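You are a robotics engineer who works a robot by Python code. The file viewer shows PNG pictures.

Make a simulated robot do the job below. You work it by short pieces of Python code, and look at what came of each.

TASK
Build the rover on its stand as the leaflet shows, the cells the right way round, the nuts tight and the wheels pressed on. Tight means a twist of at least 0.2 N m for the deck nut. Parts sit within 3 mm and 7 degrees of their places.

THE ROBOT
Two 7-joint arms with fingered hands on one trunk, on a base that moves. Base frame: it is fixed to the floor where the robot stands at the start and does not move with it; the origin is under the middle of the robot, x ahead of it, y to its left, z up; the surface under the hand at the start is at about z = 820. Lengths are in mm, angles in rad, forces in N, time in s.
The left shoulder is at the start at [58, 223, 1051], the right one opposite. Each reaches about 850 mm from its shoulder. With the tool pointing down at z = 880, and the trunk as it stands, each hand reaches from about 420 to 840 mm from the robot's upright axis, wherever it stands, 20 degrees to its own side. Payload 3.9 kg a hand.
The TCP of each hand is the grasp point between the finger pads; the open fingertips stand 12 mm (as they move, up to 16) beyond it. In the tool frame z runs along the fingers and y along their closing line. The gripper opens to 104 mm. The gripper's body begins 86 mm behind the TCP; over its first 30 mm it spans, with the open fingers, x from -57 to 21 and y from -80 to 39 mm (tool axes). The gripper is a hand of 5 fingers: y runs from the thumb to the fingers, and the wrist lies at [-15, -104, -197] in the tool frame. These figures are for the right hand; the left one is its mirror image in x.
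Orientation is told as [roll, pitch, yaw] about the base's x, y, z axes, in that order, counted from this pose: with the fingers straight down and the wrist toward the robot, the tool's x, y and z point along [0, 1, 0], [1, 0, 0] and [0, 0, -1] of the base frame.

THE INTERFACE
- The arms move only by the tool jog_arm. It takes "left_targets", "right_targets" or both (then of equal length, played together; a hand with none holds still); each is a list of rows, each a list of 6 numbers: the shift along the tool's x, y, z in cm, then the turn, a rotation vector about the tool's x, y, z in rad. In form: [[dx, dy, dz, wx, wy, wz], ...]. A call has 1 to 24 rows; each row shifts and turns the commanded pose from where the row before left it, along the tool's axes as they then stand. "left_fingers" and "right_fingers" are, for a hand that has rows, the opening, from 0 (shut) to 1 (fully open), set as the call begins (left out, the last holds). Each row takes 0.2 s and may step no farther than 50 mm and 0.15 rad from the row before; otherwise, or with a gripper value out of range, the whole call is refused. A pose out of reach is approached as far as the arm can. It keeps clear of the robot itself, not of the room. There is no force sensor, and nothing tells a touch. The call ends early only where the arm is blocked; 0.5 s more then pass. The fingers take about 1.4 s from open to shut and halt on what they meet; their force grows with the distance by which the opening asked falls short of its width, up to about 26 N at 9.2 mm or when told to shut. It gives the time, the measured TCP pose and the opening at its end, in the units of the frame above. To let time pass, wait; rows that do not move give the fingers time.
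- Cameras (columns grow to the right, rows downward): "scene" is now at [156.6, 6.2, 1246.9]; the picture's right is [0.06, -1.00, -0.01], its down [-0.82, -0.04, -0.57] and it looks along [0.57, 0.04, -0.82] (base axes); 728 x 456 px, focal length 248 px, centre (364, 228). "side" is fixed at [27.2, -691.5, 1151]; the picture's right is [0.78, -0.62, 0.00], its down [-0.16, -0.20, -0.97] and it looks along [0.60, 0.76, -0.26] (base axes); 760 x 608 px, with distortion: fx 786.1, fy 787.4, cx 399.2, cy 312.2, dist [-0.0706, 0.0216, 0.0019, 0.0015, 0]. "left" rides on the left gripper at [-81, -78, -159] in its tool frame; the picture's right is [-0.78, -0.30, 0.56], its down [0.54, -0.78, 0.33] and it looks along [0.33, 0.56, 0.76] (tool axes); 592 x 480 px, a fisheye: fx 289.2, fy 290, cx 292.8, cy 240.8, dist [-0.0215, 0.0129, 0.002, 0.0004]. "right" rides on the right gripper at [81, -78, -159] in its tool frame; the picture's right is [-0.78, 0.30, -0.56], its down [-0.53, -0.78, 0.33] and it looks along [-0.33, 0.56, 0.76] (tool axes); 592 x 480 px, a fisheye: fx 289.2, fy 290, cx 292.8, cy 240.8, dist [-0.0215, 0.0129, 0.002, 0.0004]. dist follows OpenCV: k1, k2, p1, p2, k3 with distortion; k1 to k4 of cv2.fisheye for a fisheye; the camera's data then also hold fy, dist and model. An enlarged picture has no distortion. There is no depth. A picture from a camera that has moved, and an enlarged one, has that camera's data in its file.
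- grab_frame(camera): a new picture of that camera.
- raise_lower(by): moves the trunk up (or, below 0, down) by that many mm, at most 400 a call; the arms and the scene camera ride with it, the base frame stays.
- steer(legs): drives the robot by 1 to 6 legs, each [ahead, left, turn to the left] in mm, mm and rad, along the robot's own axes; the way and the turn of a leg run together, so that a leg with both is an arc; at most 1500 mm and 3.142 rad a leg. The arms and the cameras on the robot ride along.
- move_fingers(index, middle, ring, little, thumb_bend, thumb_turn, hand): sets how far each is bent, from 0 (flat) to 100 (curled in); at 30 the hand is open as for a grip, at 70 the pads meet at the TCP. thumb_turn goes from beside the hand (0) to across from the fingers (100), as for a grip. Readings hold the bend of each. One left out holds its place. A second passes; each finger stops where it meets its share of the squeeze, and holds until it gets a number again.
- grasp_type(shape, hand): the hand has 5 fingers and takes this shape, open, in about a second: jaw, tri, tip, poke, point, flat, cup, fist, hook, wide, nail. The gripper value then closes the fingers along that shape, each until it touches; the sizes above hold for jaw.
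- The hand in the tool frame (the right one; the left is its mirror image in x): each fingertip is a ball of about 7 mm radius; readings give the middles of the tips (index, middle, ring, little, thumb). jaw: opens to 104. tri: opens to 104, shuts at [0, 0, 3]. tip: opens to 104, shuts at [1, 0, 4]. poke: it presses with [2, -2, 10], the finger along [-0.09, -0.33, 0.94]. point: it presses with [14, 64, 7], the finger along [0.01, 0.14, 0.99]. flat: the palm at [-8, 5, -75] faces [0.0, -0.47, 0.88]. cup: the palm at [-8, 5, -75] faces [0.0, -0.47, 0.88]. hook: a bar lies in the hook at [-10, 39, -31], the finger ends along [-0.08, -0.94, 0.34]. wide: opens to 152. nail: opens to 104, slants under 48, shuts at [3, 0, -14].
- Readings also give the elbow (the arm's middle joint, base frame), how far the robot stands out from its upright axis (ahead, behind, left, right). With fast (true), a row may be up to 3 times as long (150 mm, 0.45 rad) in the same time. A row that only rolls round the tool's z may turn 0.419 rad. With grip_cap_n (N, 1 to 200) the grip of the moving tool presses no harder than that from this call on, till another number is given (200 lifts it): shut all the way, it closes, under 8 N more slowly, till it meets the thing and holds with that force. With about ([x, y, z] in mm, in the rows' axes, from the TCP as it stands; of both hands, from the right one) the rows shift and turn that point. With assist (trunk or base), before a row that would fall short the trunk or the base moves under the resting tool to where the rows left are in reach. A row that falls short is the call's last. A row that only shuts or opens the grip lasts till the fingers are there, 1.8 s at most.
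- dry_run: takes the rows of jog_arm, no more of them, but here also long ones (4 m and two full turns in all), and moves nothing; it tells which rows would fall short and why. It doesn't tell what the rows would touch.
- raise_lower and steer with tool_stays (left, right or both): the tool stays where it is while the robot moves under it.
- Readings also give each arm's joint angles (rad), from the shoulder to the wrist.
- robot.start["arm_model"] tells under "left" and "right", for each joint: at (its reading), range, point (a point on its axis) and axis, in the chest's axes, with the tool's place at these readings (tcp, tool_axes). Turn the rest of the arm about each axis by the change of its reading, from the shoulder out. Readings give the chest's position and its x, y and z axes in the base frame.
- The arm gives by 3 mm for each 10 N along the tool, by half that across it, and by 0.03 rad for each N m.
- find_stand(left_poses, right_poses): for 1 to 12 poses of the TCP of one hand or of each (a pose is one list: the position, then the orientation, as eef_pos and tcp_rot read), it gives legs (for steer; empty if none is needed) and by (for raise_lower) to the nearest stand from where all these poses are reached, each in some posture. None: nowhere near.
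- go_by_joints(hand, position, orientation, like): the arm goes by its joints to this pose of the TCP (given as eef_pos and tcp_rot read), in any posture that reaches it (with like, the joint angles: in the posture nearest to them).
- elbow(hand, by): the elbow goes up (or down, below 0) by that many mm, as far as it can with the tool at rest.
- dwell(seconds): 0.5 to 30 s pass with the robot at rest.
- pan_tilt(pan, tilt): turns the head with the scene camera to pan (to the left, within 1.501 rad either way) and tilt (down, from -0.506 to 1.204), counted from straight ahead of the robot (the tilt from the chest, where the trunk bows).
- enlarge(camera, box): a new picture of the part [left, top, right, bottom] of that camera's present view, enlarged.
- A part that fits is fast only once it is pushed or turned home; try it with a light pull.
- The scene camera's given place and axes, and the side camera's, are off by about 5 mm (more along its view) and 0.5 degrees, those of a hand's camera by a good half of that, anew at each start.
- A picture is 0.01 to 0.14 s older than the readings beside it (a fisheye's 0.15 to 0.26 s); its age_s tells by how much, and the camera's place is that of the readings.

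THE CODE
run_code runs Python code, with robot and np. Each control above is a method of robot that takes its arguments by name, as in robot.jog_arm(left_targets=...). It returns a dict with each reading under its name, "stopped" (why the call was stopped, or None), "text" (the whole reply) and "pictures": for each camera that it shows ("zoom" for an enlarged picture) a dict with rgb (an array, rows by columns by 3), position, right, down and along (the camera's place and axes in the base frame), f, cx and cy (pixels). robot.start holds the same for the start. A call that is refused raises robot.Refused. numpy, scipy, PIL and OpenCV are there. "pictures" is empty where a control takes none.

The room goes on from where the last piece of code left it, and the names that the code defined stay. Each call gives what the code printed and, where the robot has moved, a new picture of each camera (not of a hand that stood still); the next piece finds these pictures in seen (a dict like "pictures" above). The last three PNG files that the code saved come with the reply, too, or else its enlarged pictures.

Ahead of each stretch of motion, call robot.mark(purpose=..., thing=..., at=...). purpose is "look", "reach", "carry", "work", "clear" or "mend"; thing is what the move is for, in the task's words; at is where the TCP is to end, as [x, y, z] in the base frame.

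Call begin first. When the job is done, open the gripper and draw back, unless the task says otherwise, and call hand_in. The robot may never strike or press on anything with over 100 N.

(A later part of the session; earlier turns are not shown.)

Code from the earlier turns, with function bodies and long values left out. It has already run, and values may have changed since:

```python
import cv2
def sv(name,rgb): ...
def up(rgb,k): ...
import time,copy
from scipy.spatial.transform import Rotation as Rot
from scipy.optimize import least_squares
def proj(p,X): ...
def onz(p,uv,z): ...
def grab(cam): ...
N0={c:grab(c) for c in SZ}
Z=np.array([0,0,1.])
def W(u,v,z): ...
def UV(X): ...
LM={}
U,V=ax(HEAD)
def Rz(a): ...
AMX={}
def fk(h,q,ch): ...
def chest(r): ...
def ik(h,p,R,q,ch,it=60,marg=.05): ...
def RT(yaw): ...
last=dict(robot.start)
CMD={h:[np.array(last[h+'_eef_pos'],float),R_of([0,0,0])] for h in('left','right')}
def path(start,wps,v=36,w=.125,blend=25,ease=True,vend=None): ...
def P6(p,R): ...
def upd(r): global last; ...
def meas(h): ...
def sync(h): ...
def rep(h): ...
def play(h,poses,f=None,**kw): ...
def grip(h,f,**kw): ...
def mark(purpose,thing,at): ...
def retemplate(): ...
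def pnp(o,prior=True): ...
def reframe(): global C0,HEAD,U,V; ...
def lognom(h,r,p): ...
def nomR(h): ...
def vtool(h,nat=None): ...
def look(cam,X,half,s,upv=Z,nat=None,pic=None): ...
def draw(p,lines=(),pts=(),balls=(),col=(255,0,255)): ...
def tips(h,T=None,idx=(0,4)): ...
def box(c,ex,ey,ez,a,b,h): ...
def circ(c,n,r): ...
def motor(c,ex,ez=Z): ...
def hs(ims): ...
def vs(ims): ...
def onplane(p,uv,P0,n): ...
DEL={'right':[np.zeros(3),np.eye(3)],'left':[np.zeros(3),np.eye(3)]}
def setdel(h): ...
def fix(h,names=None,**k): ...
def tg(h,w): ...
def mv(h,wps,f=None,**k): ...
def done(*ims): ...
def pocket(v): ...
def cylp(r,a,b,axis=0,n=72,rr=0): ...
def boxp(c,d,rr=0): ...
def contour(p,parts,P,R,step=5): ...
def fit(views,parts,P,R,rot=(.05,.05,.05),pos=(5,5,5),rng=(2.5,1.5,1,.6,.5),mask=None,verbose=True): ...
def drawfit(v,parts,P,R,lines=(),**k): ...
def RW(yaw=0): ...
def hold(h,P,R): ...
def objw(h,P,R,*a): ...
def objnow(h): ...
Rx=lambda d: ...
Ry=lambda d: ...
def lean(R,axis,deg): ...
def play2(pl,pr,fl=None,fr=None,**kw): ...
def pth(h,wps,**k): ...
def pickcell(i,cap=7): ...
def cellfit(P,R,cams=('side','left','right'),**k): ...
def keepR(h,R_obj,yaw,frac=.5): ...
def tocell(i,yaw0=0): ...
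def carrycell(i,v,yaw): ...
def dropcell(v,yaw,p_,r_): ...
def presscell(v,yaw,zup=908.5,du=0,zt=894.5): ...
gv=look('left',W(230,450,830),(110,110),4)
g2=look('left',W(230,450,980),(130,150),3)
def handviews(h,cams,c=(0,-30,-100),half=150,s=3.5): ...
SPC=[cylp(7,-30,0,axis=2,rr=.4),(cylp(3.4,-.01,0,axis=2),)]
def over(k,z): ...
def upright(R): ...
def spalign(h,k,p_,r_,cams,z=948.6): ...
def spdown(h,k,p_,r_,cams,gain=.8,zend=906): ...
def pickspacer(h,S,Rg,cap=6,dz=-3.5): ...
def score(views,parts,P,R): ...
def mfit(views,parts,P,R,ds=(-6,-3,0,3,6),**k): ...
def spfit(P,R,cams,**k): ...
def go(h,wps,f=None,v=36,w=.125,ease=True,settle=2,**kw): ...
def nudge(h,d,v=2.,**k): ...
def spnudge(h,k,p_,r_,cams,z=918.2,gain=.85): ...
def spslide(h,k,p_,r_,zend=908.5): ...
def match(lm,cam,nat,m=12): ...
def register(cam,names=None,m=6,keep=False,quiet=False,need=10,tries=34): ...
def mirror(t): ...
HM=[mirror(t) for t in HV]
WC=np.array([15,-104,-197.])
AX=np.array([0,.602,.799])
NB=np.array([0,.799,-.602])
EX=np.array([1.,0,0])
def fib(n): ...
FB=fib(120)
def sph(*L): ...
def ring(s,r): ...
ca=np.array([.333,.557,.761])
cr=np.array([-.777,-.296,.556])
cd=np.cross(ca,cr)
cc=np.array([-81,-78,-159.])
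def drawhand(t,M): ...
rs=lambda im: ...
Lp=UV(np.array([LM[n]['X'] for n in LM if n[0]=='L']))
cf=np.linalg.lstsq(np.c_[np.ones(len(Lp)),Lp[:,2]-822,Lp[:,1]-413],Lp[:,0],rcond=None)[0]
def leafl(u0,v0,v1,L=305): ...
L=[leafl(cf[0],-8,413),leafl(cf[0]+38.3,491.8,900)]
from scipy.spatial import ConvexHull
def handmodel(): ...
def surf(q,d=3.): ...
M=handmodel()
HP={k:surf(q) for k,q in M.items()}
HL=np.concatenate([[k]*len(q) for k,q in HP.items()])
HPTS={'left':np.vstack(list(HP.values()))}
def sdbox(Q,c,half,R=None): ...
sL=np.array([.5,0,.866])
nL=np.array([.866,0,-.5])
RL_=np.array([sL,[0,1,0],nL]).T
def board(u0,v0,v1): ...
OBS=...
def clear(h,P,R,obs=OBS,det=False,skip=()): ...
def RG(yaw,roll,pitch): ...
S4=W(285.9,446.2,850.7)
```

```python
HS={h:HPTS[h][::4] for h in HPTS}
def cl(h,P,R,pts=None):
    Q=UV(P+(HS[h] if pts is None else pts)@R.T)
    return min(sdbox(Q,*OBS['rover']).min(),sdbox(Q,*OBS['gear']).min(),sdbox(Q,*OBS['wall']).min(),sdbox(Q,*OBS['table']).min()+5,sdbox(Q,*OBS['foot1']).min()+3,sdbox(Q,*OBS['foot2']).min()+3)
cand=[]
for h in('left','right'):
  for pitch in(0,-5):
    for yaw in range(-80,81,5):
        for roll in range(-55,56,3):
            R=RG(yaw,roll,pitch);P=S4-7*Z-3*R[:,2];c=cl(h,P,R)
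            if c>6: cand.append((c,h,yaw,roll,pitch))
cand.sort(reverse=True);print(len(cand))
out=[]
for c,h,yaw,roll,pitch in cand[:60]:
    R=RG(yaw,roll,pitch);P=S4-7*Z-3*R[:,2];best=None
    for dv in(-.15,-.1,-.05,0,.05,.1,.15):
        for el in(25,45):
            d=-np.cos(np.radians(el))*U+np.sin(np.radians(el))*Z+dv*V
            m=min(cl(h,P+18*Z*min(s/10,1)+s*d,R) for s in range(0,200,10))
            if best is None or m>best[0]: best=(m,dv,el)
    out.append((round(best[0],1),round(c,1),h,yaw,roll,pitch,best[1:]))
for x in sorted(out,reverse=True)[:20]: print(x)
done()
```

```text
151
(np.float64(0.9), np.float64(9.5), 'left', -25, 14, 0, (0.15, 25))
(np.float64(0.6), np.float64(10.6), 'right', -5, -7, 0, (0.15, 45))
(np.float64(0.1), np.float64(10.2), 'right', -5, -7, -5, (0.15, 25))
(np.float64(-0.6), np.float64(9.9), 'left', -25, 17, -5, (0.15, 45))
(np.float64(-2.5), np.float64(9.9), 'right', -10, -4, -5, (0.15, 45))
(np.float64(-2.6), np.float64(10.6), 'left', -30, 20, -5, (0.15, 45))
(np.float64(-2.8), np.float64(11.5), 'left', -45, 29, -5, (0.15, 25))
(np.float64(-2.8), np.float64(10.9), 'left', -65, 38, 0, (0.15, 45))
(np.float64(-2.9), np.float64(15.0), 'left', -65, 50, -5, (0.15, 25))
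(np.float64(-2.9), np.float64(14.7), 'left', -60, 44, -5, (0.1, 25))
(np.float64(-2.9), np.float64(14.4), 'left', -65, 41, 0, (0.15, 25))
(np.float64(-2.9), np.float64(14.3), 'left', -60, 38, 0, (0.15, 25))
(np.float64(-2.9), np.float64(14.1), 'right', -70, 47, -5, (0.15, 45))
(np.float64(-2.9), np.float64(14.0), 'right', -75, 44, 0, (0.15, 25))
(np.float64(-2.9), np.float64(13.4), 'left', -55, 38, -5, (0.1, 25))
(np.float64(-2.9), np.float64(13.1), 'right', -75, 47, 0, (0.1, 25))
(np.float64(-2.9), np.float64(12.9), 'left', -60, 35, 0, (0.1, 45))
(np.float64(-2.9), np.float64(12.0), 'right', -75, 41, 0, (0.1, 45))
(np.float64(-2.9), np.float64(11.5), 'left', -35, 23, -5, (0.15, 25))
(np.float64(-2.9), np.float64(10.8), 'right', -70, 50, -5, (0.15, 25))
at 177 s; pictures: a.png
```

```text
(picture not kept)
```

```python
BW=np.array([U,V,Z]).T
def dists(h,P,R,pts):
    Q=UV(P+pts@R.T)
    return np.minimum.reduce([sdbox(Q,*OBS['rover']),sdbox(Q,*OBS['gear']),sdbox(Q,*OBS['wall'])-5,Q[:,2]-821+4])
HS2={h:HPTS[h][::3] for h in HPTS}
def depth(P): q=UV(P);return (q[0]-112.6-.577*(q[2]-822))*.866
def contin(h,P,R,m=13,step=8):
    out=[(P,R)];zmin=UV(P)[2]
    P=P+14*Z;out.append((P,R))
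    while depth(P)>-45 and len(out)<40:
        Pn=P-step*(BW@nL);Rn=R
        def res(x):
            P2=Pn+x[0]*V+x[1]*(BW@sL);R2=Rot.from_rotvec(x[2:]).as_matrix()@Rn
            d=dists(h,P2,R2,HS2[h]);return np.r_[np.maximum(m-d,0)**1.5*.15,x[0]*.35,x[1]*.25,x[2:]*45,max(0,880-UV(P2)[2])*.2]
        x=least_squares(res,np.zeros(5),x_scale=[1,1,.01,.01,.01],max_nfev=25,diff_step=None).x
        P=Pn+x[0]*V+x[1]*(BW@sL);R=Rot.from_rotvec(x[2:]).as_matrix()@Rn;out.append((P,R))
    return out
def ypr(R):
    a=Rot.from_matrix(RT(0).T@R).as_euler('ZYX',degrees=True);return np.array([-a[0],a[1],a[2]])
t0=time.time();PATHS={}
for (yaw,roll,pitch) in [(-25,14,0),(-40,26,0),(-60,38,0),(-60,44,-5)]:
    R=RG(yaw,roll,pitch);P=S4-7*Z-3*R[:,2];pa=contin('left',P,R);PATHS[(yaw,roll,pitch)]=pa
    cs=[dists('left',*x,HPTS['left']).min() for x in pa];print((yaw,roll,pitch),'min',np.round(min(cs),1),np.round(cs,0),UV(pa[-1][0]),ypr(pa[-1][1]),time.time()-t0)
done()
```

```text
(-25, 14, 0) min 4.9 [ 9. 10. 10. 10.  9.  9.  9.  9.  9.  9.  9.  9.  9.  9.  9.  9.  9.  8.  7.  6.  5.  5.  8. 11.] [144.69 448.28 968.55] [-3.53 -5.04 54.72] 8.037639379501343
(-40, 26, 0) min 3.9 [ 4.  4. 11. 10.  9.  8.  8.  7.  7.  7.  8.  9. 10. 10.  9.  9.  9.  8.  7.  6.  5.  5.  8. 11.] [144.48 447.88 968.91] [-3.16 -5.02 55.25] 17.494022607803345
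(-60, 38, 0) min 4.6 [14.  9. 11. 10.  9.  8.  6.  6.  5.  5.  5.  5.  5.  5.  8.  9.  8.  7.  7.  6.  5.  5.  8. 11.] [144.2  447.35 969.39] [-2.69 -4.98 55.97] 26.352040767669678
(-60, 44, -5) min 4.5 [15. 10. 11.  9.  8.  7.  6.  6.  5.  5.  5.  5.  5.  5.  8.  9.  8.  7.  7.  6.  5.  4.  8. 11.] [144.13 446.93 969.64] [-2.33 -4.94 56.35] 35.63342356681824
at 177 s; pictures: a.png
```

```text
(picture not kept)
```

```python
from scipy.optimize import minimize
def sdg(Q,c,half,R=None):
    d0=Q-c
    if R is not None: d0=d0@R
    d=np.abs(d0)-half;p=np.maximum(d,0);n=np.linalg.norm(p,axis=1);g=p/np.maximum(n,1e-9)[:,None];ins=n==0
    if ins.any(): g[ins]=np.eye(3)[d[ins].argmax(1)]
    g=g*np.sign(d0)
    return n+np.minimum(d.max(1),0),(g@R.T if R is not None else g)
def posecost(Pu,Ru,pts,m):
    r=pts@Ru.T;Q=Pu+r;c=0;gp=np.zeros(3);gw=np.zeros(3)
    for k,mm in(('rover',m),('gear',m),('wall',m+4),('table',9)):
        cb,hf,Rb=OBS[k];dd=Q-cb
        if Rb is not None: dd=dd@Rb
        i=np.nonzero((np.abs(dd)<hf+mm).all(1))[0]
        if not len(i): continue
        d,g=sdg(Q[i],cb,hf,Rb);e=np.maximum(mm-d,0)/4;c+=(e**4).sum();G=-(e**3)[:,None]*g;gp+=G.sum(0);gw+=np.cross(r[i],G).sum(0)
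    return c,gp,gw
def trajopt(h,P0,R0,P1,R1,N=26,m=12,wr=3000,it=150,init=None,freeend=True):
    Pu=np.linspace(UV(P0),UV(P1),N);Ru0=BW.T@R0;w=np.linspace(np.zeros(3),Rot.from_matrix(BW.T@R1@Ru0.T).as_rotvec(),N);Pu[1:,2]+=np.minimum(np.arange(1,N)*8,16)
    X=np.c_[Pu,w*100] if init is None else init.copy();pts=HS2[h]
    def f(x):
        Y=np.vstack([X[:1],x.reshape(-1,6)]);G=np.zeros_like(Y);c=0
        for i in range(1,N):
            ci,gp,gw=posecost(Y[i,:3],Rot.from_rotvec(Y[i,3:]/100).as_matrix()@Ru0,pts,m);c+=ci;G[i,:3]+=gp;G[i,3:]+=gw/100
        d1=np.diff(Y,axis=0);w1=np.array([.25]*3+[wr/1e4]*3);c+=(w1*d1**2).sum();G[1:]+=2*w1*d1;G[:-1]-=2*w1*d1
        d2=np.diff(Y,2,axis=0);w2=np.array([1.5]*3+[3]*3);c+=(w2*d2**2).sum();G[2:]+=2*w2*d2;G[1:-1]-=4*w2*d2;G[:-2]+=2*w2*d2
        e=(Y[-1,:3]-UV(P1))@nL;c+=5*e*e;G[-1,:3]+=10*e*nL
        e=np.maximum(np.minimum(np.arange(N)*5,22)+X[0,2]-Y[:,2],0);c+=20*(e*e).sum();G[:,2]-=40*e
        return c,G[1:].ravel()
    r=minimize(f,X[1:].ravel(),jac=True,method='L-BFGS-B',options=dict(maxiter=it));Y=np.vstack([X[:1],r.x.reshape(-1,6)])
    return [(W(*y[:3]),BW@Rot.from_rotvec(y[3:]/100).as_matrix()@Ru0) for y in Y],Y,r.fun
t0=time.time()
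for (yaw,roll,pitch) in [(-25,14,0),(-40,26,0),(-60,38,0),(-15,8,-4)]:
    R=RG(yaw,roll,pitch);P=S4-7*Z-3*R[:,2]
    pa,Y,c=trajopt('left',P,R,W(95,452,925),R,wr=20000);PATHS[(yaw,roll,pitch)]=(pa,Y)
    cs=[dists('left',*x,HPTS['left']).min() for x in pa];print((yaw,roll,pitch),round(c),'min',np.round(min(cs),1),np.round(cs,0),UV(pa[-1][0]),ypr(pa[-1][1]),round(time.time()-t0))
done()
```

```text
(-25, 14, 0) 1851 min 2.8 [ 9. 10. 10. 11. 11. 10.  9.  7.  6.  5.  3.  4. 10. 13. 16. 20. 22. 25. 28. 31. 34. 38. 41. 45. 48. 52.] [105.21 457.84 942.21] [-36.92   6.79  -9.84] 8
(-40, 26, 0) 1692 min 2.7 [ 4.  9. 12. 12. 11. 10.  8.  7.  7.  6.  3.  4. 10. 12. 16. 20. 22. 25. 29. 32. 36. 39. 42. 46. 50. 54.] [105.08 460.95 941.91] [-40.88  13.61 -12.3 ] 17
(-60, 38, 0) 1889 min 2.6 [14. 13. 11. 10. 10.  9.  8.  7.  6.  3.  3.  8. 10. 12. 15. 17. 19. 22. 26. 29. 32. 36. 41. 45. 50. 55.] [105.54 459.38 942.62] [-43.62  16.97 -21.97] 26
(-15, 8, -4) 2055 min 1.7 [ 2.  7. 10. 10.  9.  8.  6.  5.  4.  2.  5.  8. 11. 13. 15. 17. 19. 22. 25. 29. 33. 36. 40. 43. 47. 50.] [104.78 453.57 941.49] [-25.29  -1.96 -11.02] 31
at 177 s; pictures: a.png
```

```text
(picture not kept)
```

```python
def initpath(P,R,wps,N):
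    K=np.vstack([UV(P)]+[np.array(w,float) for w in wps]);s=np.r_[0,np.cumsum(np.linalg.norm(np.diff(K,axis=0),axis=1))];t=np.linspace(0,s[-1],N)
    return np.c_[np.array([np.interp(t,s,K[:,k]) for k in range(3)]).T,np.zeros((N,3))]
def dense(pa,k=3):
    out=[]
    for (p0,R0),(p1,R1) in zip(pa[:-1],pa[1:]):
        w=Rot.from_matrix(R1@R0.T).as_rotvec()
        for t in np.arange(k)/k: out.append((p0+t*(p1-p0),Rot.from_rotvec(t*w).as_matrix()@R0))
    return out+[pa[-1]]
t0=time.time()
for (yaw,roll,pitch) in [(-35,22,0),(-55,36,0)]:
    R=RG(yaw,roll,pitch);P=S4-7*Z-3*R[:,2]
    for nm,kw in dict(front=dict(P1=W(100,452,925),wr=3000,N=40),top=dict(P1=W(225,452,1130),wr=10000,N=44,init=initpath(P,R,[(305,446,890),(305,446,1060),(280,450,1120),(225,452,1130)],44))).items():
        pa,Y,c=trajopt('left',P,R,R1=R,it=300,**kw);PATHS[(nm,yaw,roll,pitch)]=(pa,Y)
        cs=[dists('left',*x,HPTS['left']).min() for x in pa];print(nm,(yaw,roll,pitch),round(c),'min',np.round(min(dists('left',*x,HPTS['left']).min() for x in dense(pa)),1),np.round(cs,0).astype(int).tolist(),round(time.time()-t0))
        for x in pa[::5]+[pa[-1]]: print('   ',UV(x[0]).round(0),ypr(x[1]).round(0))
done()
```

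```text
front (-35, 22, 0) 1466 min 1.5 [5, 9, 11, 10, 10, 11, 11, 11, 11, 11, 11, 11, 11, 10, 10, 8, 6, 6, 3, 4, 10, 13, 17, 20, 23, 26, 28, 31, 33, 35, 37, 39, 41, 43, 45, 47, 49, 51, 53, 55] 21
    [285. 445. 846.] [-35.  22.  -0.]
    [279. 447. 869.] [-41.  19.   3.]
    [272. 446. 874.] [-46.  16.   7.]
    [254. 447. 881.] [-48.  13.   5.]
    [187. 460. 915.] [-45.  10. -10.]
    [153. 465. 931.] [-43.   9. -17.]
    [136. 466. 937.] [-43.   9. -19.]
    [122. 466. 942.] [-43.   9. -20.]
    [112. 465. 946.] [-42.   9. -20.]
top (-35, 22, 0) 643 min 4.8 [5, 9, 11, 10, 10, 10, 11, 11, 11, 11, 11, 10, 10, 9, 9, 8, 7, 7, 7, 8, 9, 10, 10, 11, 10, 10, 9, 9, 10, 11, 10, 10, 10, 10, 10, 11, 12, 15, 18, 22, 26, 31, 35, 40] 42
    [285. 445. 846.] [-35.  22.  -0.]
    [289. 451. 882.] [-37.  20.   2.]
    [296. 453. 918.] [-39.  19.   5.]
    [300. 456. 956.] [-41.  17.   7.]
    [297. 456. 998.] [-40.  13.   7.]
    [ 285.  453. 1024.] [-39.  12.   7.]
    [ 268.  458. 1047.] [-39.  12.   6.]
    [ 246.  463. 1067.] [-38.  11.   6.]
    [ 219.  462. 1082.] [-39.  11.   6.]
    [ 202.  462. 1090.] [-39.  11.   6.]
front (-55, 36, 0) 1238 min 2.4 [10, 12, 11, 11, 10, 10, 10, 10, 10, 9, 9, 9, 8, 7, 5, 3, 3, 7, 9, 12, 14, 15, 17, 18, 19, 20, 21, 23, 25, 26, 28, 31, 33, 36, 40, 43, 46, 49, 52, 55] 61
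    [284. 445. 846.] [-55.  36.   0.]
    [281. 446. 869.] [-49.  35. -11.]
    [271. 442. 875.] [-43.  32. -23.]
    [237. 443. 890.] [-41.  23. -35.]
    [192. 455. 913.] [-40.  20. -40.]
    [170. 459. 922.] [-40.  19. -39.]
    [148. 461. 931.] [-42.  18. -37.]
    [128. 460. 941.] [-44.  16. -35.]
    [113. 459. 948.] [-45.  15. -34.]
top (-55, 36, 0) 701 min 7.1 [10, 12, 12, 12, 11, 11, 11, 11, 11, 11, 10, 10, 9, 9, 9, 9, 9, 8, 8, 8, 7, 7, 8, 9, 10, 9, 9, 10, 12, 13, 12, 11, 10, 10, 10, 10, 11, 12, 15, 19, 24, 29, 34, 39] 83
    [284. 445. 846.] [-55.  36.   0.]
    [295. 448. 883.] [-52.  33.  -2.]
    [305. 452. 920.] [-49.  30.  -4.]
    [311. 453. 958.] [-46.  26.  -6.]
    [312. 453. 995.] [-43.  20.  -8.]
    [ 302.  450. 1027.] [-41.  17.  -8.]
    [ 280.  453. 1053.] [-40.  17.  -9.]
    [ 254.  455. 1074.] [-40.  16. -10.]
    [ 226.  452. 1091.] [-40.  16. -10.]
    [ 208.  450. 1101.] [-40.  16. -10.]
at 177 s; pictures: a.png
```

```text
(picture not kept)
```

```python
GR=(-58,38,0);R=RG(*GR);P=S4-7*Z-3*R[:,2]
Y0=PATHS[('top',-55,36,0)][1].copy();Y0[0,:3]=UV(P)
pa,Y,c=trajopt('left',P,R,W(215,452,1120),R,N=44,wr=8000,it=400,init=Y0,m=13)
GP=pa;print(np.round([dists('left',*x,HPTS['left']).min() for x in pa]).astype(int).tolist())
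for x in pa[::5]+[pa[-1]]: print('   ',UV(x[0]).round(0),ypr(x[1]).round(0),'wrist',UV(x[0]+x[1]@WC).round(0),'cam',UV(x[0]+x[1]@cc).round(0))
CHN=chest(last);BP=np.array(last['robot x, y, heading']);print(BP,UV(np.r_[BP[:2],0]),CHN[0])
def chest_move(du,dv,dth,dz=0):
    o=np.r_[BP[:2],0];Rr=Rz(dth);return (o+Rr@(CHN[0]-o)+du*U+dv*V+dz*Z,Rr@CHN[1])
def follow(h,poses,ch,q):
    out=[]
    for P_,R_ in poses:
        q,e,Ps=ik(h,P_,R_,q,ch,80);lim=AMX[h]['lim'];out.append((e,np.minimum(q-lim[:,0],lim[:,1]-q).min(),q.copy(),Ps))
    return out
for st_ in[(60,230,0,0),(50,250,-.12,0),(40,260,-.25,0),(30,280,-.25,0),(50,200,-.25,0)]:
    o=follow('left',GP[::-1][::3]+[GP[0]],chest_move(*st_),np.array(last['left_joint angles']))
    print(st_,'err',np.round(max(x[0] for x in o),1),'marg',np.round(min(x[1] for x in o),2),'q4 min',np.round(min(x[2][3] for x in o),2),'q',o[0][2],o[-1][2],'elbow',UV(o[-1][3][3]).round(0))
done()
```

```text
[12, 13, 12, 12, 12, 12, 12, 12, 12, 12, 12, 11, 11, 10, 10, 10, 9, 9, 8, 8, 7, 7, 8, 9, 10, 10, 10, 11, 12, 14, 13, 12, 11, 11, 11, 11, 13, 15, 18, 23, 29, 34, 40, 46]
    [284. 445. 846.] [-58.  38.  -0.] wrist [ 136.  475. 1011.] cam [106. 426. 921.]
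    [296. 449. 879.] [-54.  36.  -2.] wrist [ 149.  482. 1045.] cam [119. 426. 959.]
    [306. 453. 913.] [-50.  33.  -5.] wrist [ 161.  487. 1079.] cam [132. 426. 996.]
    [314. 454. 949.] [-46.  30.  -7.] wrist [ 170.  492. 1115.] cam [ 143.  424. 1038.]
    [314. 453. 990.] [-41.  22. -10.] wrist [ 177.  503. 1159.] cam [ 151.  424. 1092.]
    [ 304.  448. 1027.] [-40.  17. -10.] wrist [ 176.  506. 1200.] cam [ 148.  422. 1140.]
    [ 282.  451. 1052.] [-39.  16. -10.] wrist [ 155.  509. 1226.] cam [ 127.  425. 1167.]
    [ 254.  456. 1073.] [-39.  16. -10.] wrist [ 127.  515. 1247.] cam [ 100.  430. 1189.]
    [ 224.  457. 1092.] [-39.  16. -10.] wrist [  97.  516. 1266.] cam [  69.  431. 1208.]
    [ 205.  457. 1103.] [-39.  16. -10.] wrist [  78.  516. 1276.] cam [  51.  431. 1218.]
[  27.1  -105.7    -0.09] [-464.22 -132.46    0.  ] [  44.6 -101.8 1061.7]
(60, 230, 0, 0) err 0.1 marg 0.67 q4 min 0.79 q [ 2.3   0.83 -1.8   1.23  1.98 -1.04 -0.52] [ 1.58  0.76 -1.45  1.25  1.4  -0.66 -0.84] elbow [-153.  568. 1019.]
(50, 250, -0.12, 0) err 0.1 marg 0.61 q4 min 0.97 q [ 2.36  0.97 -1.82  1.35  1.89 -1.06 -0.42] [ 1.59  0.92 -1.49  1.37  1.32 -0.65 -0.7 ] elbow [-144.  591. 1026.]
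(40, 260, -0.25, 0) err 0.1 marg 0.54 q4 min 1.1 q [ 2.42  1.14 -1.82  1.43  1.79 -1.13 -0.36] [ 1.59  1.1  -1.5   1.47  1.28 -0.63 -0.61] elbow [-138.  604. 1033.]
(30, 280, -0.25, 0) err 0.1 marg 0.56 q4 min 1.07 q [ 2.41  1.09 -1.83  1.42  1.79 -1.11 -0.32] [ 1.59  1.04 -1.51  1.44  1.24 -0.64 -0.57] elbow [-134.  612. 1032.]
(50, 200, -0.25, 0) err 0.1 marg 0.53 q4 min 1.02 q [ 2.44  1.22 -1.81  1.35  1.84 -1.19 -0.52] [ 1.55  1.19 -1.46  1.42  1.47 -0.61 -0.87] elbow [-154.  562. 1033.]
at 177 s; pictures: a.png
```

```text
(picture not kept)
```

```python
def yr(h,p,ch,y0,step=15):
    q0,e,_=ik(h,p,RT(y0),np.array(last[h+'_joint angles']),ch,150)
    if e>2: return None
    out=[]
    for sg in(-1,1):
        q=q0;y=y0
        while abs(y-y0)<400:
            q2,e,_=ik(h,p,RT(y+sg*step),q,ch)
            if e>2: break
            q=q2;y+=sg*step
        out.append(y)
    return out
T3={'deckL':('left',W(-101,243,848),-81),'deckP':('left',W(0,0,915),-90),'FR_L':('left',W(47,-50,918),-30),'RR_L':('left',W(-47,-50,918),-30),'FL_L':('left',W(47,50,918),-30),'RL_L':('left',W(-47,50,918),-60),'FR_R':('right',W(47,-50,918),30),'RR_R':('right',W(-47,-50,918),30),'n4':('left',W(-122,357,830),-80),'n1':('left',W(78,443,830),-30)}
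for st_ in[(35,170,-.2,0),(30,150,-.25,0),(20,190,-.2,0),(45,130,-.2,0)]:
    ch=chest_move(*st_);o=follow('left',GP[::-1][::3]+[GP[0]],ch,np.array(last['left_joint angles']))
    print(st_,'err',np.round(max(x[0] for x in o),1),'q4 min',np.round(min(x[2][3] for x in o),2),'shoulder',UV(o[0][3][1]).round(0),{k:yr(h,p,ch,y) for k,(h,p,y) in T3.items()})
done()
```

```text
(35, 170, -0.2, 0) err 0.1 q4 min 0.73 shoulder [-355.  260. 1056.] {'deckL': [-261, -81], 'deckP': [-240, 105], 'FR_L': [-195, 90], 'RR_L': [-255, 90], 'FL_L': [-225, 105], 'RL_L': [-255, 105], 'FR_R': [-120, 210], 'RR_R': [-120, 240], 'n4': [-245, -50], 'n1': [-180, 135]}
(30, 150, -0.25, 0) err 0.1 q4 min 0.67 shoulder [-349.  236. 1056.] {'deckL': [-261, -81], 'deckP': [-240, 105], 'FR_L': [-210, 105], 'RR_L': [-255, 90], 'FL_L': [-225, 105], 'RL_L': [-255, 105], 'FR_R': [-120, 210], 'RR_R': [-120, 240], 'n4': [-230, -50], 'n1': [-165, 150]}
(20, 190, -0.2, 0) err 0.1 q4 min 0.67 shoulder [-370.  280. 1056.] {'deckL': [-261, -66], 'deckP': [-225, 105], 'FR_L': [-165, 75], 'RR_L': [-240, 75], 'FL_L': [-210, 120], 'RL_L': [-255, 105], 'FR_R': [-120, 210], 'RR_R': [-120, 240], 'n4': [-245, -50], 'n1': [-180, 135]}
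(45, 130, -0.2, 0) err 0.2 q4 min 0.62 shoulder [-345.  220. 1056.] {'deckL': [-261, -66], 'deckP': [-240, 105], 'FR_L': [-225, 105], 'RR_L': [-255, 90], 'FL_L': [-225, 105], 'RL_L': [-255, -45], 'FR_R': [-120, 210], 'RR_R': [-120, 240], 'n4': [-230, -35], 'n1': [-165, 150]}
at 177 s; pictures: a.png
```

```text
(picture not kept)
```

```python
import inspect
g=dict(globals())
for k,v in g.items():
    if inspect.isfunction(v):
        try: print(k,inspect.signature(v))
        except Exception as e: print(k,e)
print([k for k,v in g.items() if not inspect.isfunction(v) and not k.startswith('_') and k.isupper()])
print(DEL,{h:(UV(CMD[h][0])) for h in CMD})
print(last.keys())
```

```text
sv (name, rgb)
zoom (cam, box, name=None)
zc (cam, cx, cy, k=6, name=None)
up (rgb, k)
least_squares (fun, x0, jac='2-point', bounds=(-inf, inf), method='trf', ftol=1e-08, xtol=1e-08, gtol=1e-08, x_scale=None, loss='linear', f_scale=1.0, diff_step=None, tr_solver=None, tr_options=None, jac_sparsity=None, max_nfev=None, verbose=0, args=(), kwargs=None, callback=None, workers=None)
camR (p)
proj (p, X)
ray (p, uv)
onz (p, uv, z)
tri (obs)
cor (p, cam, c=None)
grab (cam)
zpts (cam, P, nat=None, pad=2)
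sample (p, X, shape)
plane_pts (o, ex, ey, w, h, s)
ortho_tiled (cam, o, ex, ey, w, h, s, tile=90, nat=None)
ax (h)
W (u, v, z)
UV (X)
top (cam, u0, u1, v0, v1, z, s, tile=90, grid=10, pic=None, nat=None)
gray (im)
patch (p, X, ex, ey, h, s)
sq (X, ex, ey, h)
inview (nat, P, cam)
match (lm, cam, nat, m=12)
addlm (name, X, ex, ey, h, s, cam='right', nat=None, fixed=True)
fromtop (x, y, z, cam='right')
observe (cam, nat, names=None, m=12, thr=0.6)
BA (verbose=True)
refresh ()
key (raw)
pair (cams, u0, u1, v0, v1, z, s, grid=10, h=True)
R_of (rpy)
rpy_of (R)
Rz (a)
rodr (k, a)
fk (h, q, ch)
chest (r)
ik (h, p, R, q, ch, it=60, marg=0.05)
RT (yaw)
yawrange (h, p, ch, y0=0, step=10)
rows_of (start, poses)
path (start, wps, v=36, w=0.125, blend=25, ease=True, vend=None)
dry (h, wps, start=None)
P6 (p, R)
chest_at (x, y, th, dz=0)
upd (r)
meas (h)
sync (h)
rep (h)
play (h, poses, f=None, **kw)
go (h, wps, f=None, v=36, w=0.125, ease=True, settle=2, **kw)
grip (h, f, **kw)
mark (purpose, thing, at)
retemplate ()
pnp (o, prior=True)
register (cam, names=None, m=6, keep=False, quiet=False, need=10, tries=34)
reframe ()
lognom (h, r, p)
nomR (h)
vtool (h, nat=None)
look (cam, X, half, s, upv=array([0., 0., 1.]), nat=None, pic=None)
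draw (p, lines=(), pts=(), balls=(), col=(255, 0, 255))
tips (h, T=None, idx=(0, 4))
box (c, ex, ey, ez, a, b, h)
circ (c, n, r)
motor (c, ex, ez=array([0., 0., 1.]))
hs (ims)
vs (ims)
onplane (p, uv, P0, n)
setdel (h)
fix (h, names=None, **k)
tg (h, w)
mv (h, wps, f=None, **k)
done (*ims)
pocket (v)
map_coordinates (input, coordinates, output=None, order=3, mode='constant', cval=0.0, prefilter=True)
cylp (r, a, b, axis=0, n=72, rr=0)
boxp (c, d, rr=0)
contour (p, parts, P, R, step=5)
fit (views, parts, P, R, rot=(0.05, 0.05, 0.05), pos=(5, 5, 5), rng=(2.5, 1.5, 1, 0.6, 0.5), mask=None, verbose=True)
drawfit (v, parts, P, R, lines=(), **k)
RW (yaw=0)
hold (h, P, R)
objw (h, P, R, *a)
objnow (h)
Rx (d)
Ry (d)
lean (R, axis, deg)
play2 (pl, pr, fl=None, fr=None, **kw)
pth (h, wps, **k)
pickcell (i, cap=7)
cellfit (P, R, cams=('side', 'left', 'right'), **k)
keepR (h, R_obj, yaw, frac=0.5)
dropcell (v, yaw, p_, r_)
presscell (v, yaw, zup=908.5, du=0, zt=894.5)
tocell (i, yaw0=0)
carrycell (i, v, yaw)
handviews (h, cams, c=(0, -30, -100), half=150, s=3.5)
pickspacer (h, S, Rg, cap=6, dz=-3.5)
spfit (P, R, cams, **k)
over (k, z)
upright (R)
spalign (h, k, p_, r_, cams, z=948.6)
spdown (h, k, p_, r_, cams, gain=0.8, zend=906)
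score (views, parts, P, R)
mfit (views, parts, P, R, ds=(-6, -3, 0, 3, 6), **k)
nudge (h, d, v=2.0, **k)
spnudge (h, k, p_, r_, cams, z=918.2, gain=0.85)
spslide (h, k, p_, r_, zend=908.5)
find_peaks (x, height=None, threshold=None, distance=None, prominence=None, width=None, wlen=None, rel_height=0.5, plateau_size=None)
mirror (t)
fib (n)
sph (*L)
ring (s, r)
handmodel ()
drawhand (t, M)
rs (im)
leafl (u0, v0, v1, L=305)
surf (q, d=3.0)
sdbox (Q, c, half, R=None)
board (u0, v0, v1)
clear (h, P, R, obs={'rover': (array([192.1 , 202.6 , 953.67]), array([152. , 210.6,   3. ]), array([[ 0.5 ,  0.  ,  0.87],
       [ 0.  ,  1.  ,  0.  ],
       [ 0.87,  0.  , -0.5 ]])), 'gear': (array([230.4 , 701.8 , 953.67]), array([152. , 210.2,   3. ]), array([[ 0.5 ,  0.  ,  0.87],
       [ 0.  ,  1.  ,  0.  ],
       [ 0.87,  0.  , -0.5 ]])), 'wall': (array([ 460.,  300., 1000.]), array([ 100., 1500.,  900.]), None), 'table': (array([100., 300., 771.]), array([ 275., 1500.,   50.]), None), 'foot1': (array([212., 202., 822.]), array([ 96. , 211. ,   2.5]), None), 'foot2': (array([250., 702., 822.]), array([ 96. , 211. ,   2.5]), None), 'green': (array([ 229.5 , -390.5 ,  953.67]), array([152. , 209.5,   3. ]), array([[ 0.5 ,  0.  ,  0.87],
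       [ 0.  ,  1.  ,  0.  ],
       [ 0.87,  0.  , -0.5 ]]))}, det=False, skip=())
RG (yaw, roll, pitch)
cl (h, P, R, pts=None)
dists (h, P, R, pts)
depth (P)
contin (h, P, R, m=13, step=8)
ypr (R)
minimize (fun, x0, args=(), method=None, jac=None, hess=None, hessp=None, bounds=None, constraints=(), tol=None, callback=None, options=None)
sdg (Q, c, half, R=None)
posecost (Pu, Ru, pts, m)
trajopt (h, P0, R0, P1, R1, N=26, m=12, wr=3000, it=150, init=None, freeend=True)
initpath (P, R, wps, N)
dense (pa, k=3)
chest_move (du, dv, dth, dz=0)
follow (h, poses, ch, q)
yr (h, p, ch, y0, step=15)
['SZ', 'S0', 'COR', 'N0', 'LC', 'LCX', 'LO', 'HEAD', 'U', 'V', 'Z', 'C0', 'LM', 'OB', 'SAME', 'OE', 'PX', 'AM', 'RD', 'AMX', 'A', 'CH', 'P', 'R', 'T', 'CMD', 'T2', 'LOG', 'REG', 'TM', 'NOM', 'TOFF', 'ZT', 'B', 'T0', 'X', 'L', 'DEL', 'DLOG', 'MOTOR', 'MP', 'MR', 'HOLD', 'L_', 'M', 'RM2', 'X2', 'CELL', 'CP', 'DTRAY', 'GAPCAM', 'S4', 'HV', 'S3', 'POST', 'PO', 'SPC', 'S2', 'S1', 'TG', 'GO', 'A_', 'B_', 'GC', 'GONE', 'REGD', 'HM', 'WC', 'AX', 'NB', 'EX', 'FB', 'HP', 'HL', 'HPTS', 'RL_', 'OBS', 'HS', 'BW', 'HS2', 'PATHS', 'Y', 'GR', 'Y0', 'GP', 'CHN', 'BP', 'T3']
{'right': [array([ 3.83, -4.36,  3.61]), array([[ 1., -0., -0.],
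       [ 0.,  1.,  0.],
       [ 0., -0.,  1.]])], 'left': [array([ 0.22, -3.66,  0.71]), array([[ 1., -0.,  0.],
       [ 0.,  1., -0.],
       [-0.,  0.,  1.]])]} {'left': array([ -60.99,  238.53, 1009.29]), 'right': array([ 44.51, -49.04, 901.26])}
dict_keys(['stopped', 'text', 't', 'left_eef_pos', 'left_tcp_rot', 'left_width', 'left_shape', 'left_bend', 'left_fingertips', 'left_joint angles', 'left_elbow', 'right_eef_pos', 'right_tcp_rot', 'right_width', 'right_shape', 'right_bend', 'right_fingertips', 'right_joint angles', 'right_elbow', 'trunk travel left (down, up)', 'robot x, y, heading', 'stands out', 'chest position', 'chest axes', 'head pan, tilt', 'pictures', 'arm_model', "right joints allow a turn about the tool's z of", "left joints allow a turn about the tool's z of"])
at 177 s; pictures: none, as the robot has not moved
```

```python
p=grab('scene'); sv('a.png',up(p['rgb'],2))
p=grab('side'); sv('b.png',up(p['rgb'],2))
```

```text
at 177 s; pictures: a.png, b.png
```

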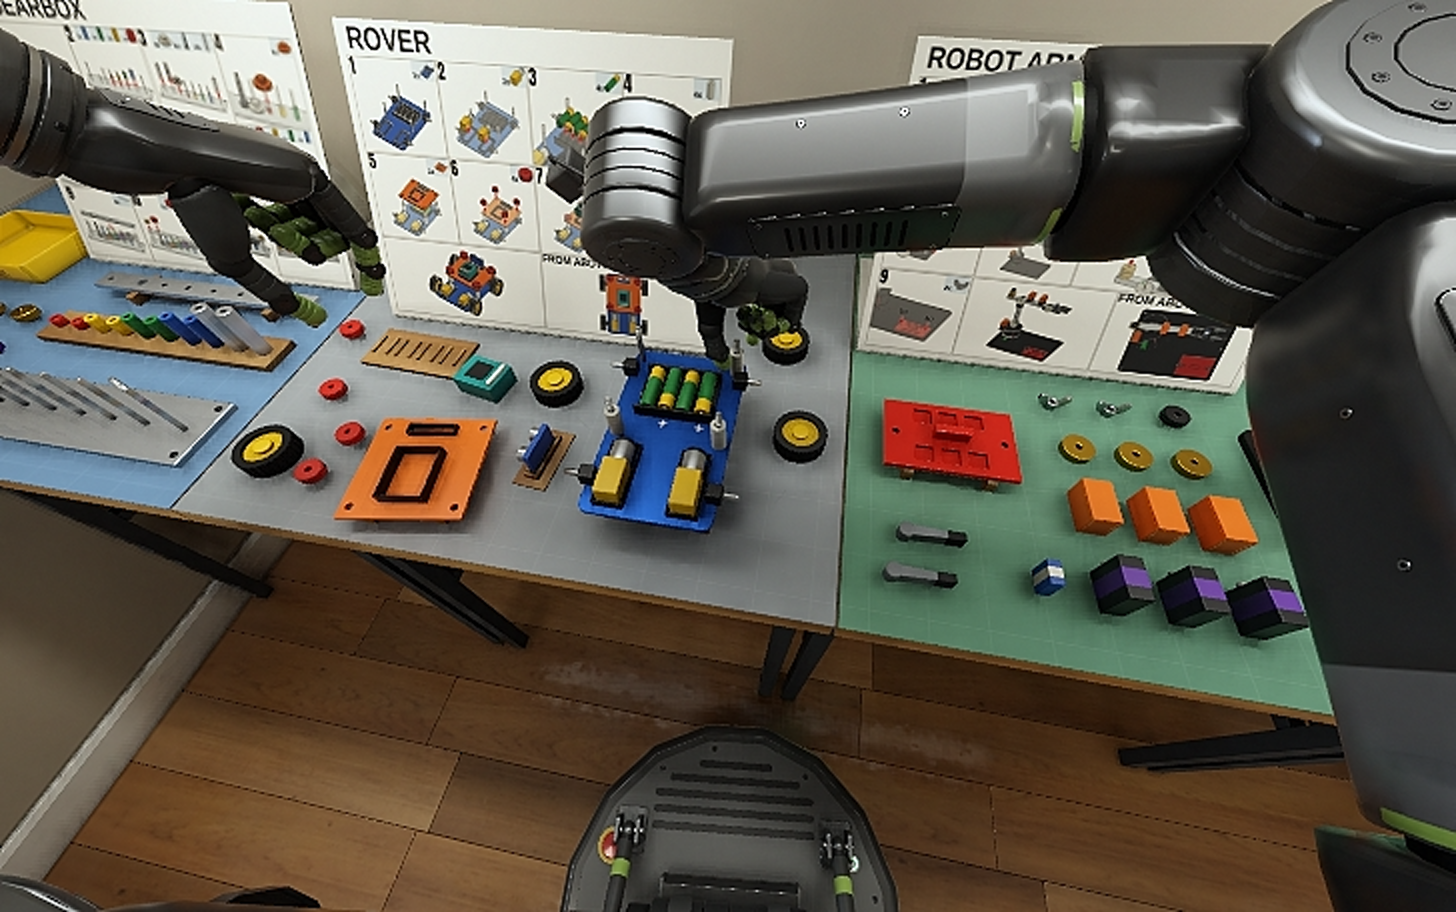

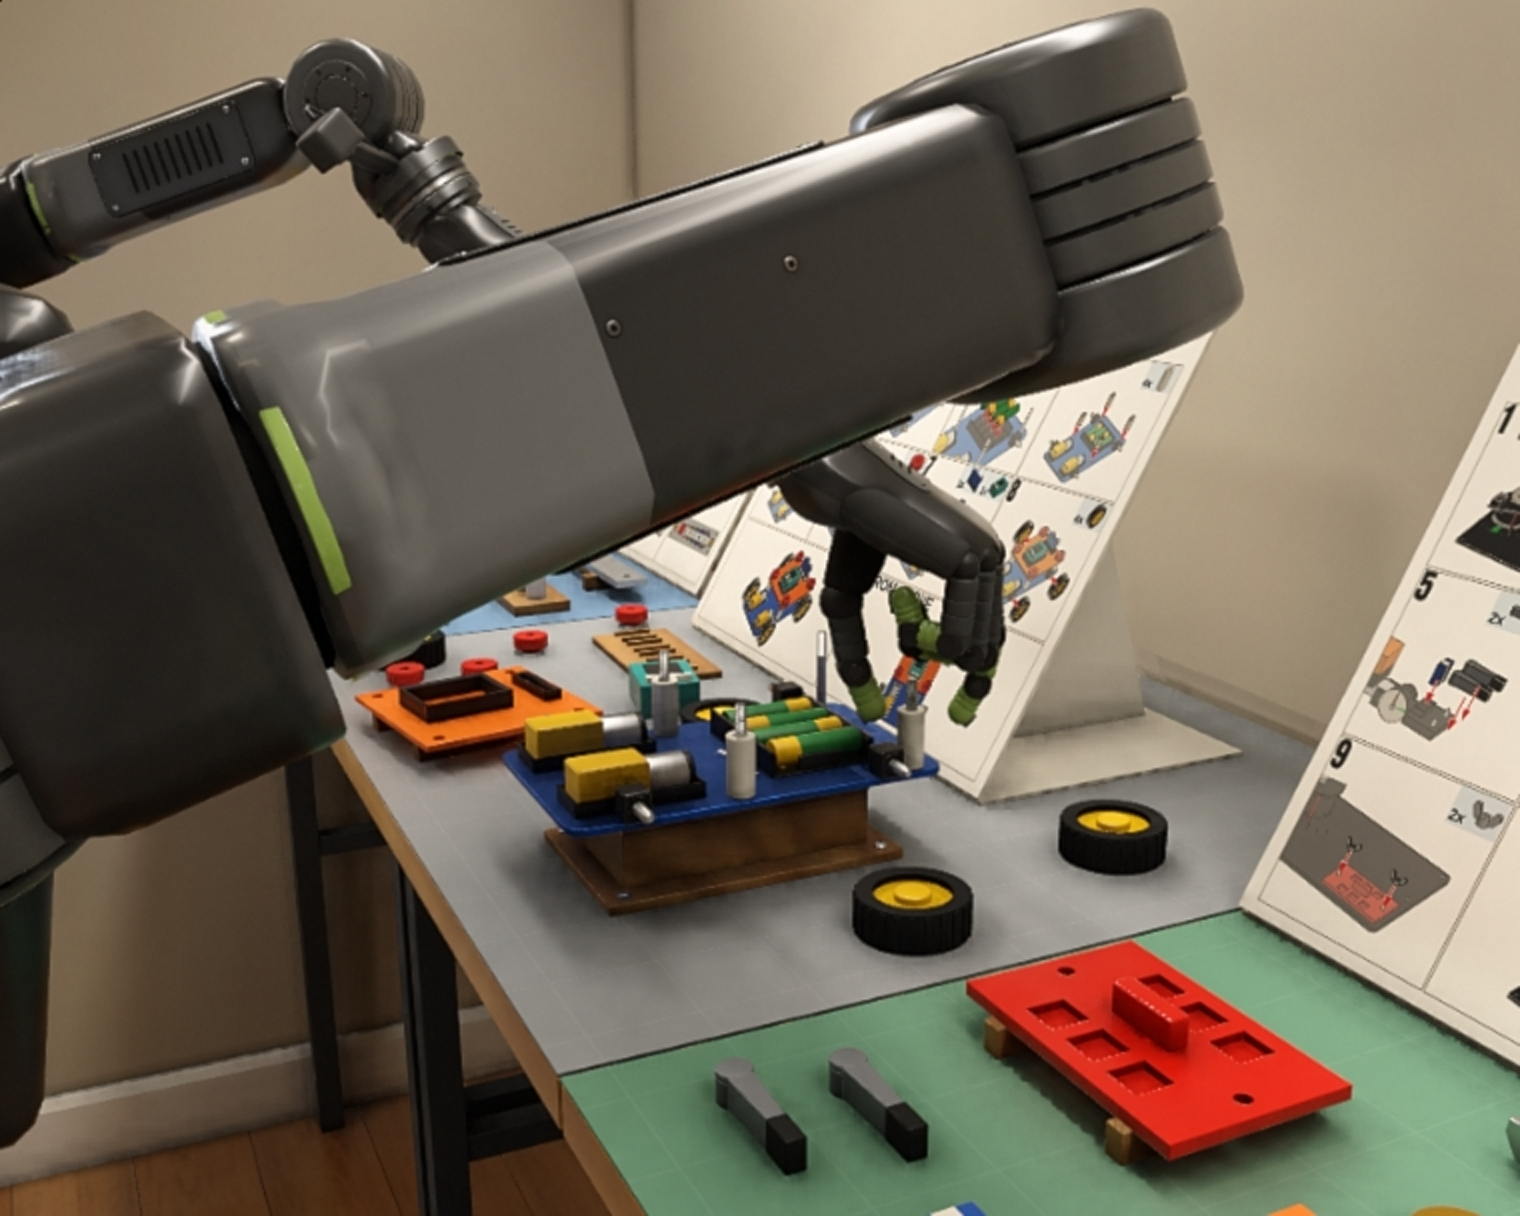

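```python
print(SPC and len(SPC), BP, list(OBS), list(HPTS['left']) if isinstance(HPTS['left'],dict) else type(HPTS['left']))
for i,(P,R) in enumerate(GP):
    if i%3==0 or i==len(GP)-1: print(i,UV(P),np.round(ypr(R),1))
```

```text
2 [  27.1  -105.7    -0.09] ['rover', 'gear', 'wall', 'table', 'foot1', 'foot2', 'green'] <class 'numpy.ndarray'>
0 [284.33 445.22 846.06] [-58.  38.  -0.]
3 [291.09 447.65 866.03] [-55.6  36.6  -1.5]
6 [297.8  449.98 886.07] [-53.4  35.1  -2.9]
9 [304.23 452.06 906.28] [-51.1  33.6  -4.2]
12 [309.8  453.49 927.03] [-48.9  32.   -5.4]
15 [313.61 454.11 948.93] [-46.3  29.7  -6.9]
18 [314.93 453.44 972.83] [-43.3  25.9  -8.7]
21 [313.69 452.23 999.01] [-40.8  20.3 -10.1]
24 [ 307.97  448.62 1020.67] [-40.   17.4  -9.8]
27 [ 296.04  447.75 1037.31] [-39.7  16.8  -9.5]
30 [ 281.66  450.79 1051.88] [-39.4  16.3  -9.6]
33 [ 265.83  454.28 1065.2 ] [-39.   16.1  -9.7]
36 [ 248.33  456.02 1077.08] [-38.9  15.9  -9.8]
39 [ 230.06  456.48 1088.2 ] [-38.9  15.9  -9.8]
42 [ 211.59  456.61 1099.08] [-38.9  15.9  -9.8]
43 [ 205.42  456.63 1102.69] [-38.9  15.9  -9.8]
at 177 s; pictures: none, as the robot has not moved
```

```python
print(last['stands out'],last['robot x, y, heading'],last['head pan, tilt'],last['trunk travel left (down, up)'])
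p=grab('scene')
for nm,uv,z in [('legA',(770/2,695/2),0),('legB',(790/2,697/2),0),('legC',(520/2,645/2),0),('legD',(262/2,595/2),0),('basefront',(728/2,728/2),250),('basefront',(728/2,728/2),150),('baseL',(565/2,880/2),250),('baseR',(897/2,880/2),250)]:
    print(nm,UV(onz(p,np.array(uv),z)))
print(UV(np.r_[BP[:2],0]), UV(CHN[0]))
ch=chest_move(35,170,-.2)
o=follow('left',GP[::-1],ch,np.array(last['left_joint angles']))
for i,x in enumerate(o):
    if i%4==0 or i==len(o)-1: print(i,round(x[0],1),round(x[1],2),x[2],UV(x[3][3]),UV(x[3][5]))
print(AMX['left']['lim'])
```

```text
[562.0, 422.0, 611.0, 286.0] [27.1, -105.7, -0.093] [0.058, 0.798] [-179.0, 212.0]
legA [-108.67 -162.4     0.  ]
legB [-104.72 -208.03    0.  ]
legC [-106.04  449.61    0.  ]
legD [-106.74 1157.42    0.  ]
basefront [-216.25  -85.32  250.  ]
basefront [-206.34  -82.93  150.  ]
baseL [-464.21  125.52  250.  ]
baseR [-373.03 -377.82  250.  ]
[-464.22 -132.46    0.  ] [-447.93 -124.96 1061.7 ]
0 0.1 0.59 [ 2.38  1.11 -1.82  1.16  1.94 -1.17 -0.67] [-197.54  531.29 1150.58] [  77.72  515.83 1276.46]
4 0.0 0.78 [ 2.18  1.06 -1.58  1.06  1.85 -1.2  -0.7 ] [-171.79  520.47 1133.1 ] [ 102.43  515.63 1262.05]
8 0.0 0.8 [ 2.06  0.99 -1.45  0.96  1.79 -1.21 -0.75] [-149.03  506.22 1121.76] [ 126.73  514.7  1247.18]
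12 0.0 0.81 [ 1.98  0.92 -1.35  0.86  1.74 -1.2  -0.8 ] [-129.19  490.76 1112.06] [ 149.04  510.78 1230.54]
16 0.0 0.73 [ 1.91  0.86 -1.27  0.77  1.7  -1.19 -0.86] [-112.94  476.04 1102.19] [ 168.21  506.09 1211.29]
20 0.0 0.68 [ 1.84  0.83 -1.2   0.71  1.67 -1.15 -0.92] [-103.99  468.16 1088.8 ] [ 180.21  507.54 1186.42]
24 0.0 0.82 [ 1.73  0.89 -1.16  0.86  1.61 -1.04 -0.95] [-114.89  482.95 1063.59] [ 175.16  500.08 1149.74]
28 0.0 0.93 [ 1.63  0.93 -1.13  0.96  1.56 -0.97 -1.  ] [-125.13  493.29 1043.43] [ 169.26  492.34 1115.41]
32 0.0 1.01 [ 1.55  0.97 -1.11  1.04  1.53 -0.91 -1.03] [-134.69  501.   1027.52] [ 162.4   488.26 1086.02]
36 0.0 1.08 [ 1.46  1.   -1.09  1.11  1.51 -0.86 -1.06] [-145.38  508.41 1013.79] [ 153.41  484.14 1058.34]
40 0.0 1.15 [ 1.39  1.03 -1.07  1.18  1.49 -0.8  -1.07] [-156.02  514.77 1001.84] [ 143.54  479.31 1031.08]
43 0.0 1.19 [ 1.33  1.04 -1.07  1.23  1.47 -0.76 -1.09] [-163.5   518.63  993.78] [ 136.02  475.61 1010.67]
[[-1.15  2.97]
 [-0.4   2.57]
 [-2.57  2.57]
 [ 0.03  2.51]
 [-2.86  2.86]
 [-2.01  2.01]
 [-3.    3.  ]]
at 177 s; pictures: none, as the robot has not moved
```

```python
sp=N0['side']['position'];print(UV(sp))
def segd(a,b,c,d):
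    s=np.linspace(0,1,60)[:,None];A=a+(b-a)*s;B=c+(d-c)*s
    return np.linalg.norm(A[:,None]-B[None],axis=2).min()
def occl(Ps,P,T=None):
    T=T if T is not None else over('FL',925)
    return [round(segd(sp,T,a,b)) for a,b in((Ps[1],Ps[3]),(Ps[3],Ps[5]),(Ps[5],P))]
def moved(P,R,du,dv,dth):
    o=np.r_[BP[:2],0];return o+Rz(dth)@(P-o)+du*U+dv*V,Rz(dth)@R
q=np.array(last['right_joint angles']);Pq=fk('right',q,CHN);print(UV(Pq[2][3]),UV(Pq[2][5]),occl(Pq[2],Pq[0]))
for (u,v,z,y) in [(-150,-400,1030,0),(-40,-250,1080,30),(-60,-300,1100,40),(-30,-330,1050,60),(-60,-300,1000,60),(-20,-300,1000,75),(-100,-300,1130,60)]:
    ps=path(CMD['right'],[(W(u,v,z),RT(y))]);o=follow('right',ps,CHN,q);P2,R2=moved(W(u,v,z),RT(y),35,170,-.2)
    F=fk('right',o[-1][2],ch);print((u,v,z,y),round(o[-1][0],1),round(o[-1][1],2),UV(P2),'elbow',UV(F[2][3]),occl(F[2],F[0]),occl(F[2],F[0],over('RR',900)))
print(UV(moved(CMD['left'][0],CMD['left'][1],35,170,-.2)[0]))
```

```text
[-338.26 -703.68 1149.54]
[ -69.92 -313.06 1145.71] [ -52.2   -13.65 1101.71] [78, 128, 19]
(-150, -400, 1030, 0) 25.3 0.05 [-174.42 -287.09 1030.  ] elbow [-392.73 -512.46 1077.75] [139, 134, 35] [129, 125, 46]
(-40, -250, 1080, 30) 0.0 0.39 [ -36.81 -161.94 1080.  ] elbow [-251.53 -462.05 1161.12] [83, 83, 94] [97, 97, 148]
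(-60, -300, 1100, 40) 0.0 0.43 [ -66.34 -206.97 1100.  ] elbow [-291.6  -486.25 1138.17] [72, 72, 99] [76, 76, 147]
(-30, -330, 1050, 60) 0.0 0.53 [ -42.9  -242.33 1050.  ] elbow [-306.74 -498.45 1101.53] [66, 60, 69] [58, 58, 118]
(-60, -300, 1000, 60) 0.0 0.32 [ -66.34 -206.97 1000.  ] elbow [-318.01 -502.63 1091.17] [74, 64, 17] [64, 60, 65]
(-20, -300, 1000, 75) 0.0 0.55 [ -27.14 -214.91 1000.  ] elbow [-280.64 -491.84 1087.58] [45, 35, 55] [36, 35, 98]
(-100, -300, 1130, 60) 0.0 0.43 [-105.55 -199.02 1130.  ] elbow [-289.35 -486.   1136.27] [70, 70, 126] [74, 74, 165]
[  39.68  321.03 1009.29]
at 177 s; pictures: none, as the robot has not moved
```

```python
Pp=W(-40,-265,1120)
mark('clear','spacer',Pp)
c,R=CMD['right']
go('right',[(c+42*Z,R,22),(W(35,-80,1010),R),(Pp,RT(30))],v=45,w=.14,settle=0)
d=35*U+170*V;th=BP[2];ah=np.array([np.cos(th),np.sin(th),0]);lf=np.array([-np.sin(th),np.cos(th),0])
print(d@ah,d@lf)
```

```text
right t 180.0 cmd [ -40. -265. 1120.] meas-cmd [ 0.98 -2.13  3.6 ] rot(mrad) [ 1.4 -0.4  2.6] w 30.2 q [ 2.34  0.99 -1.36  2.01  1.79 -1.56  0.71]
54.965441178775215 164.63231844331963
at 180 s; pictures: scene, right, side
```

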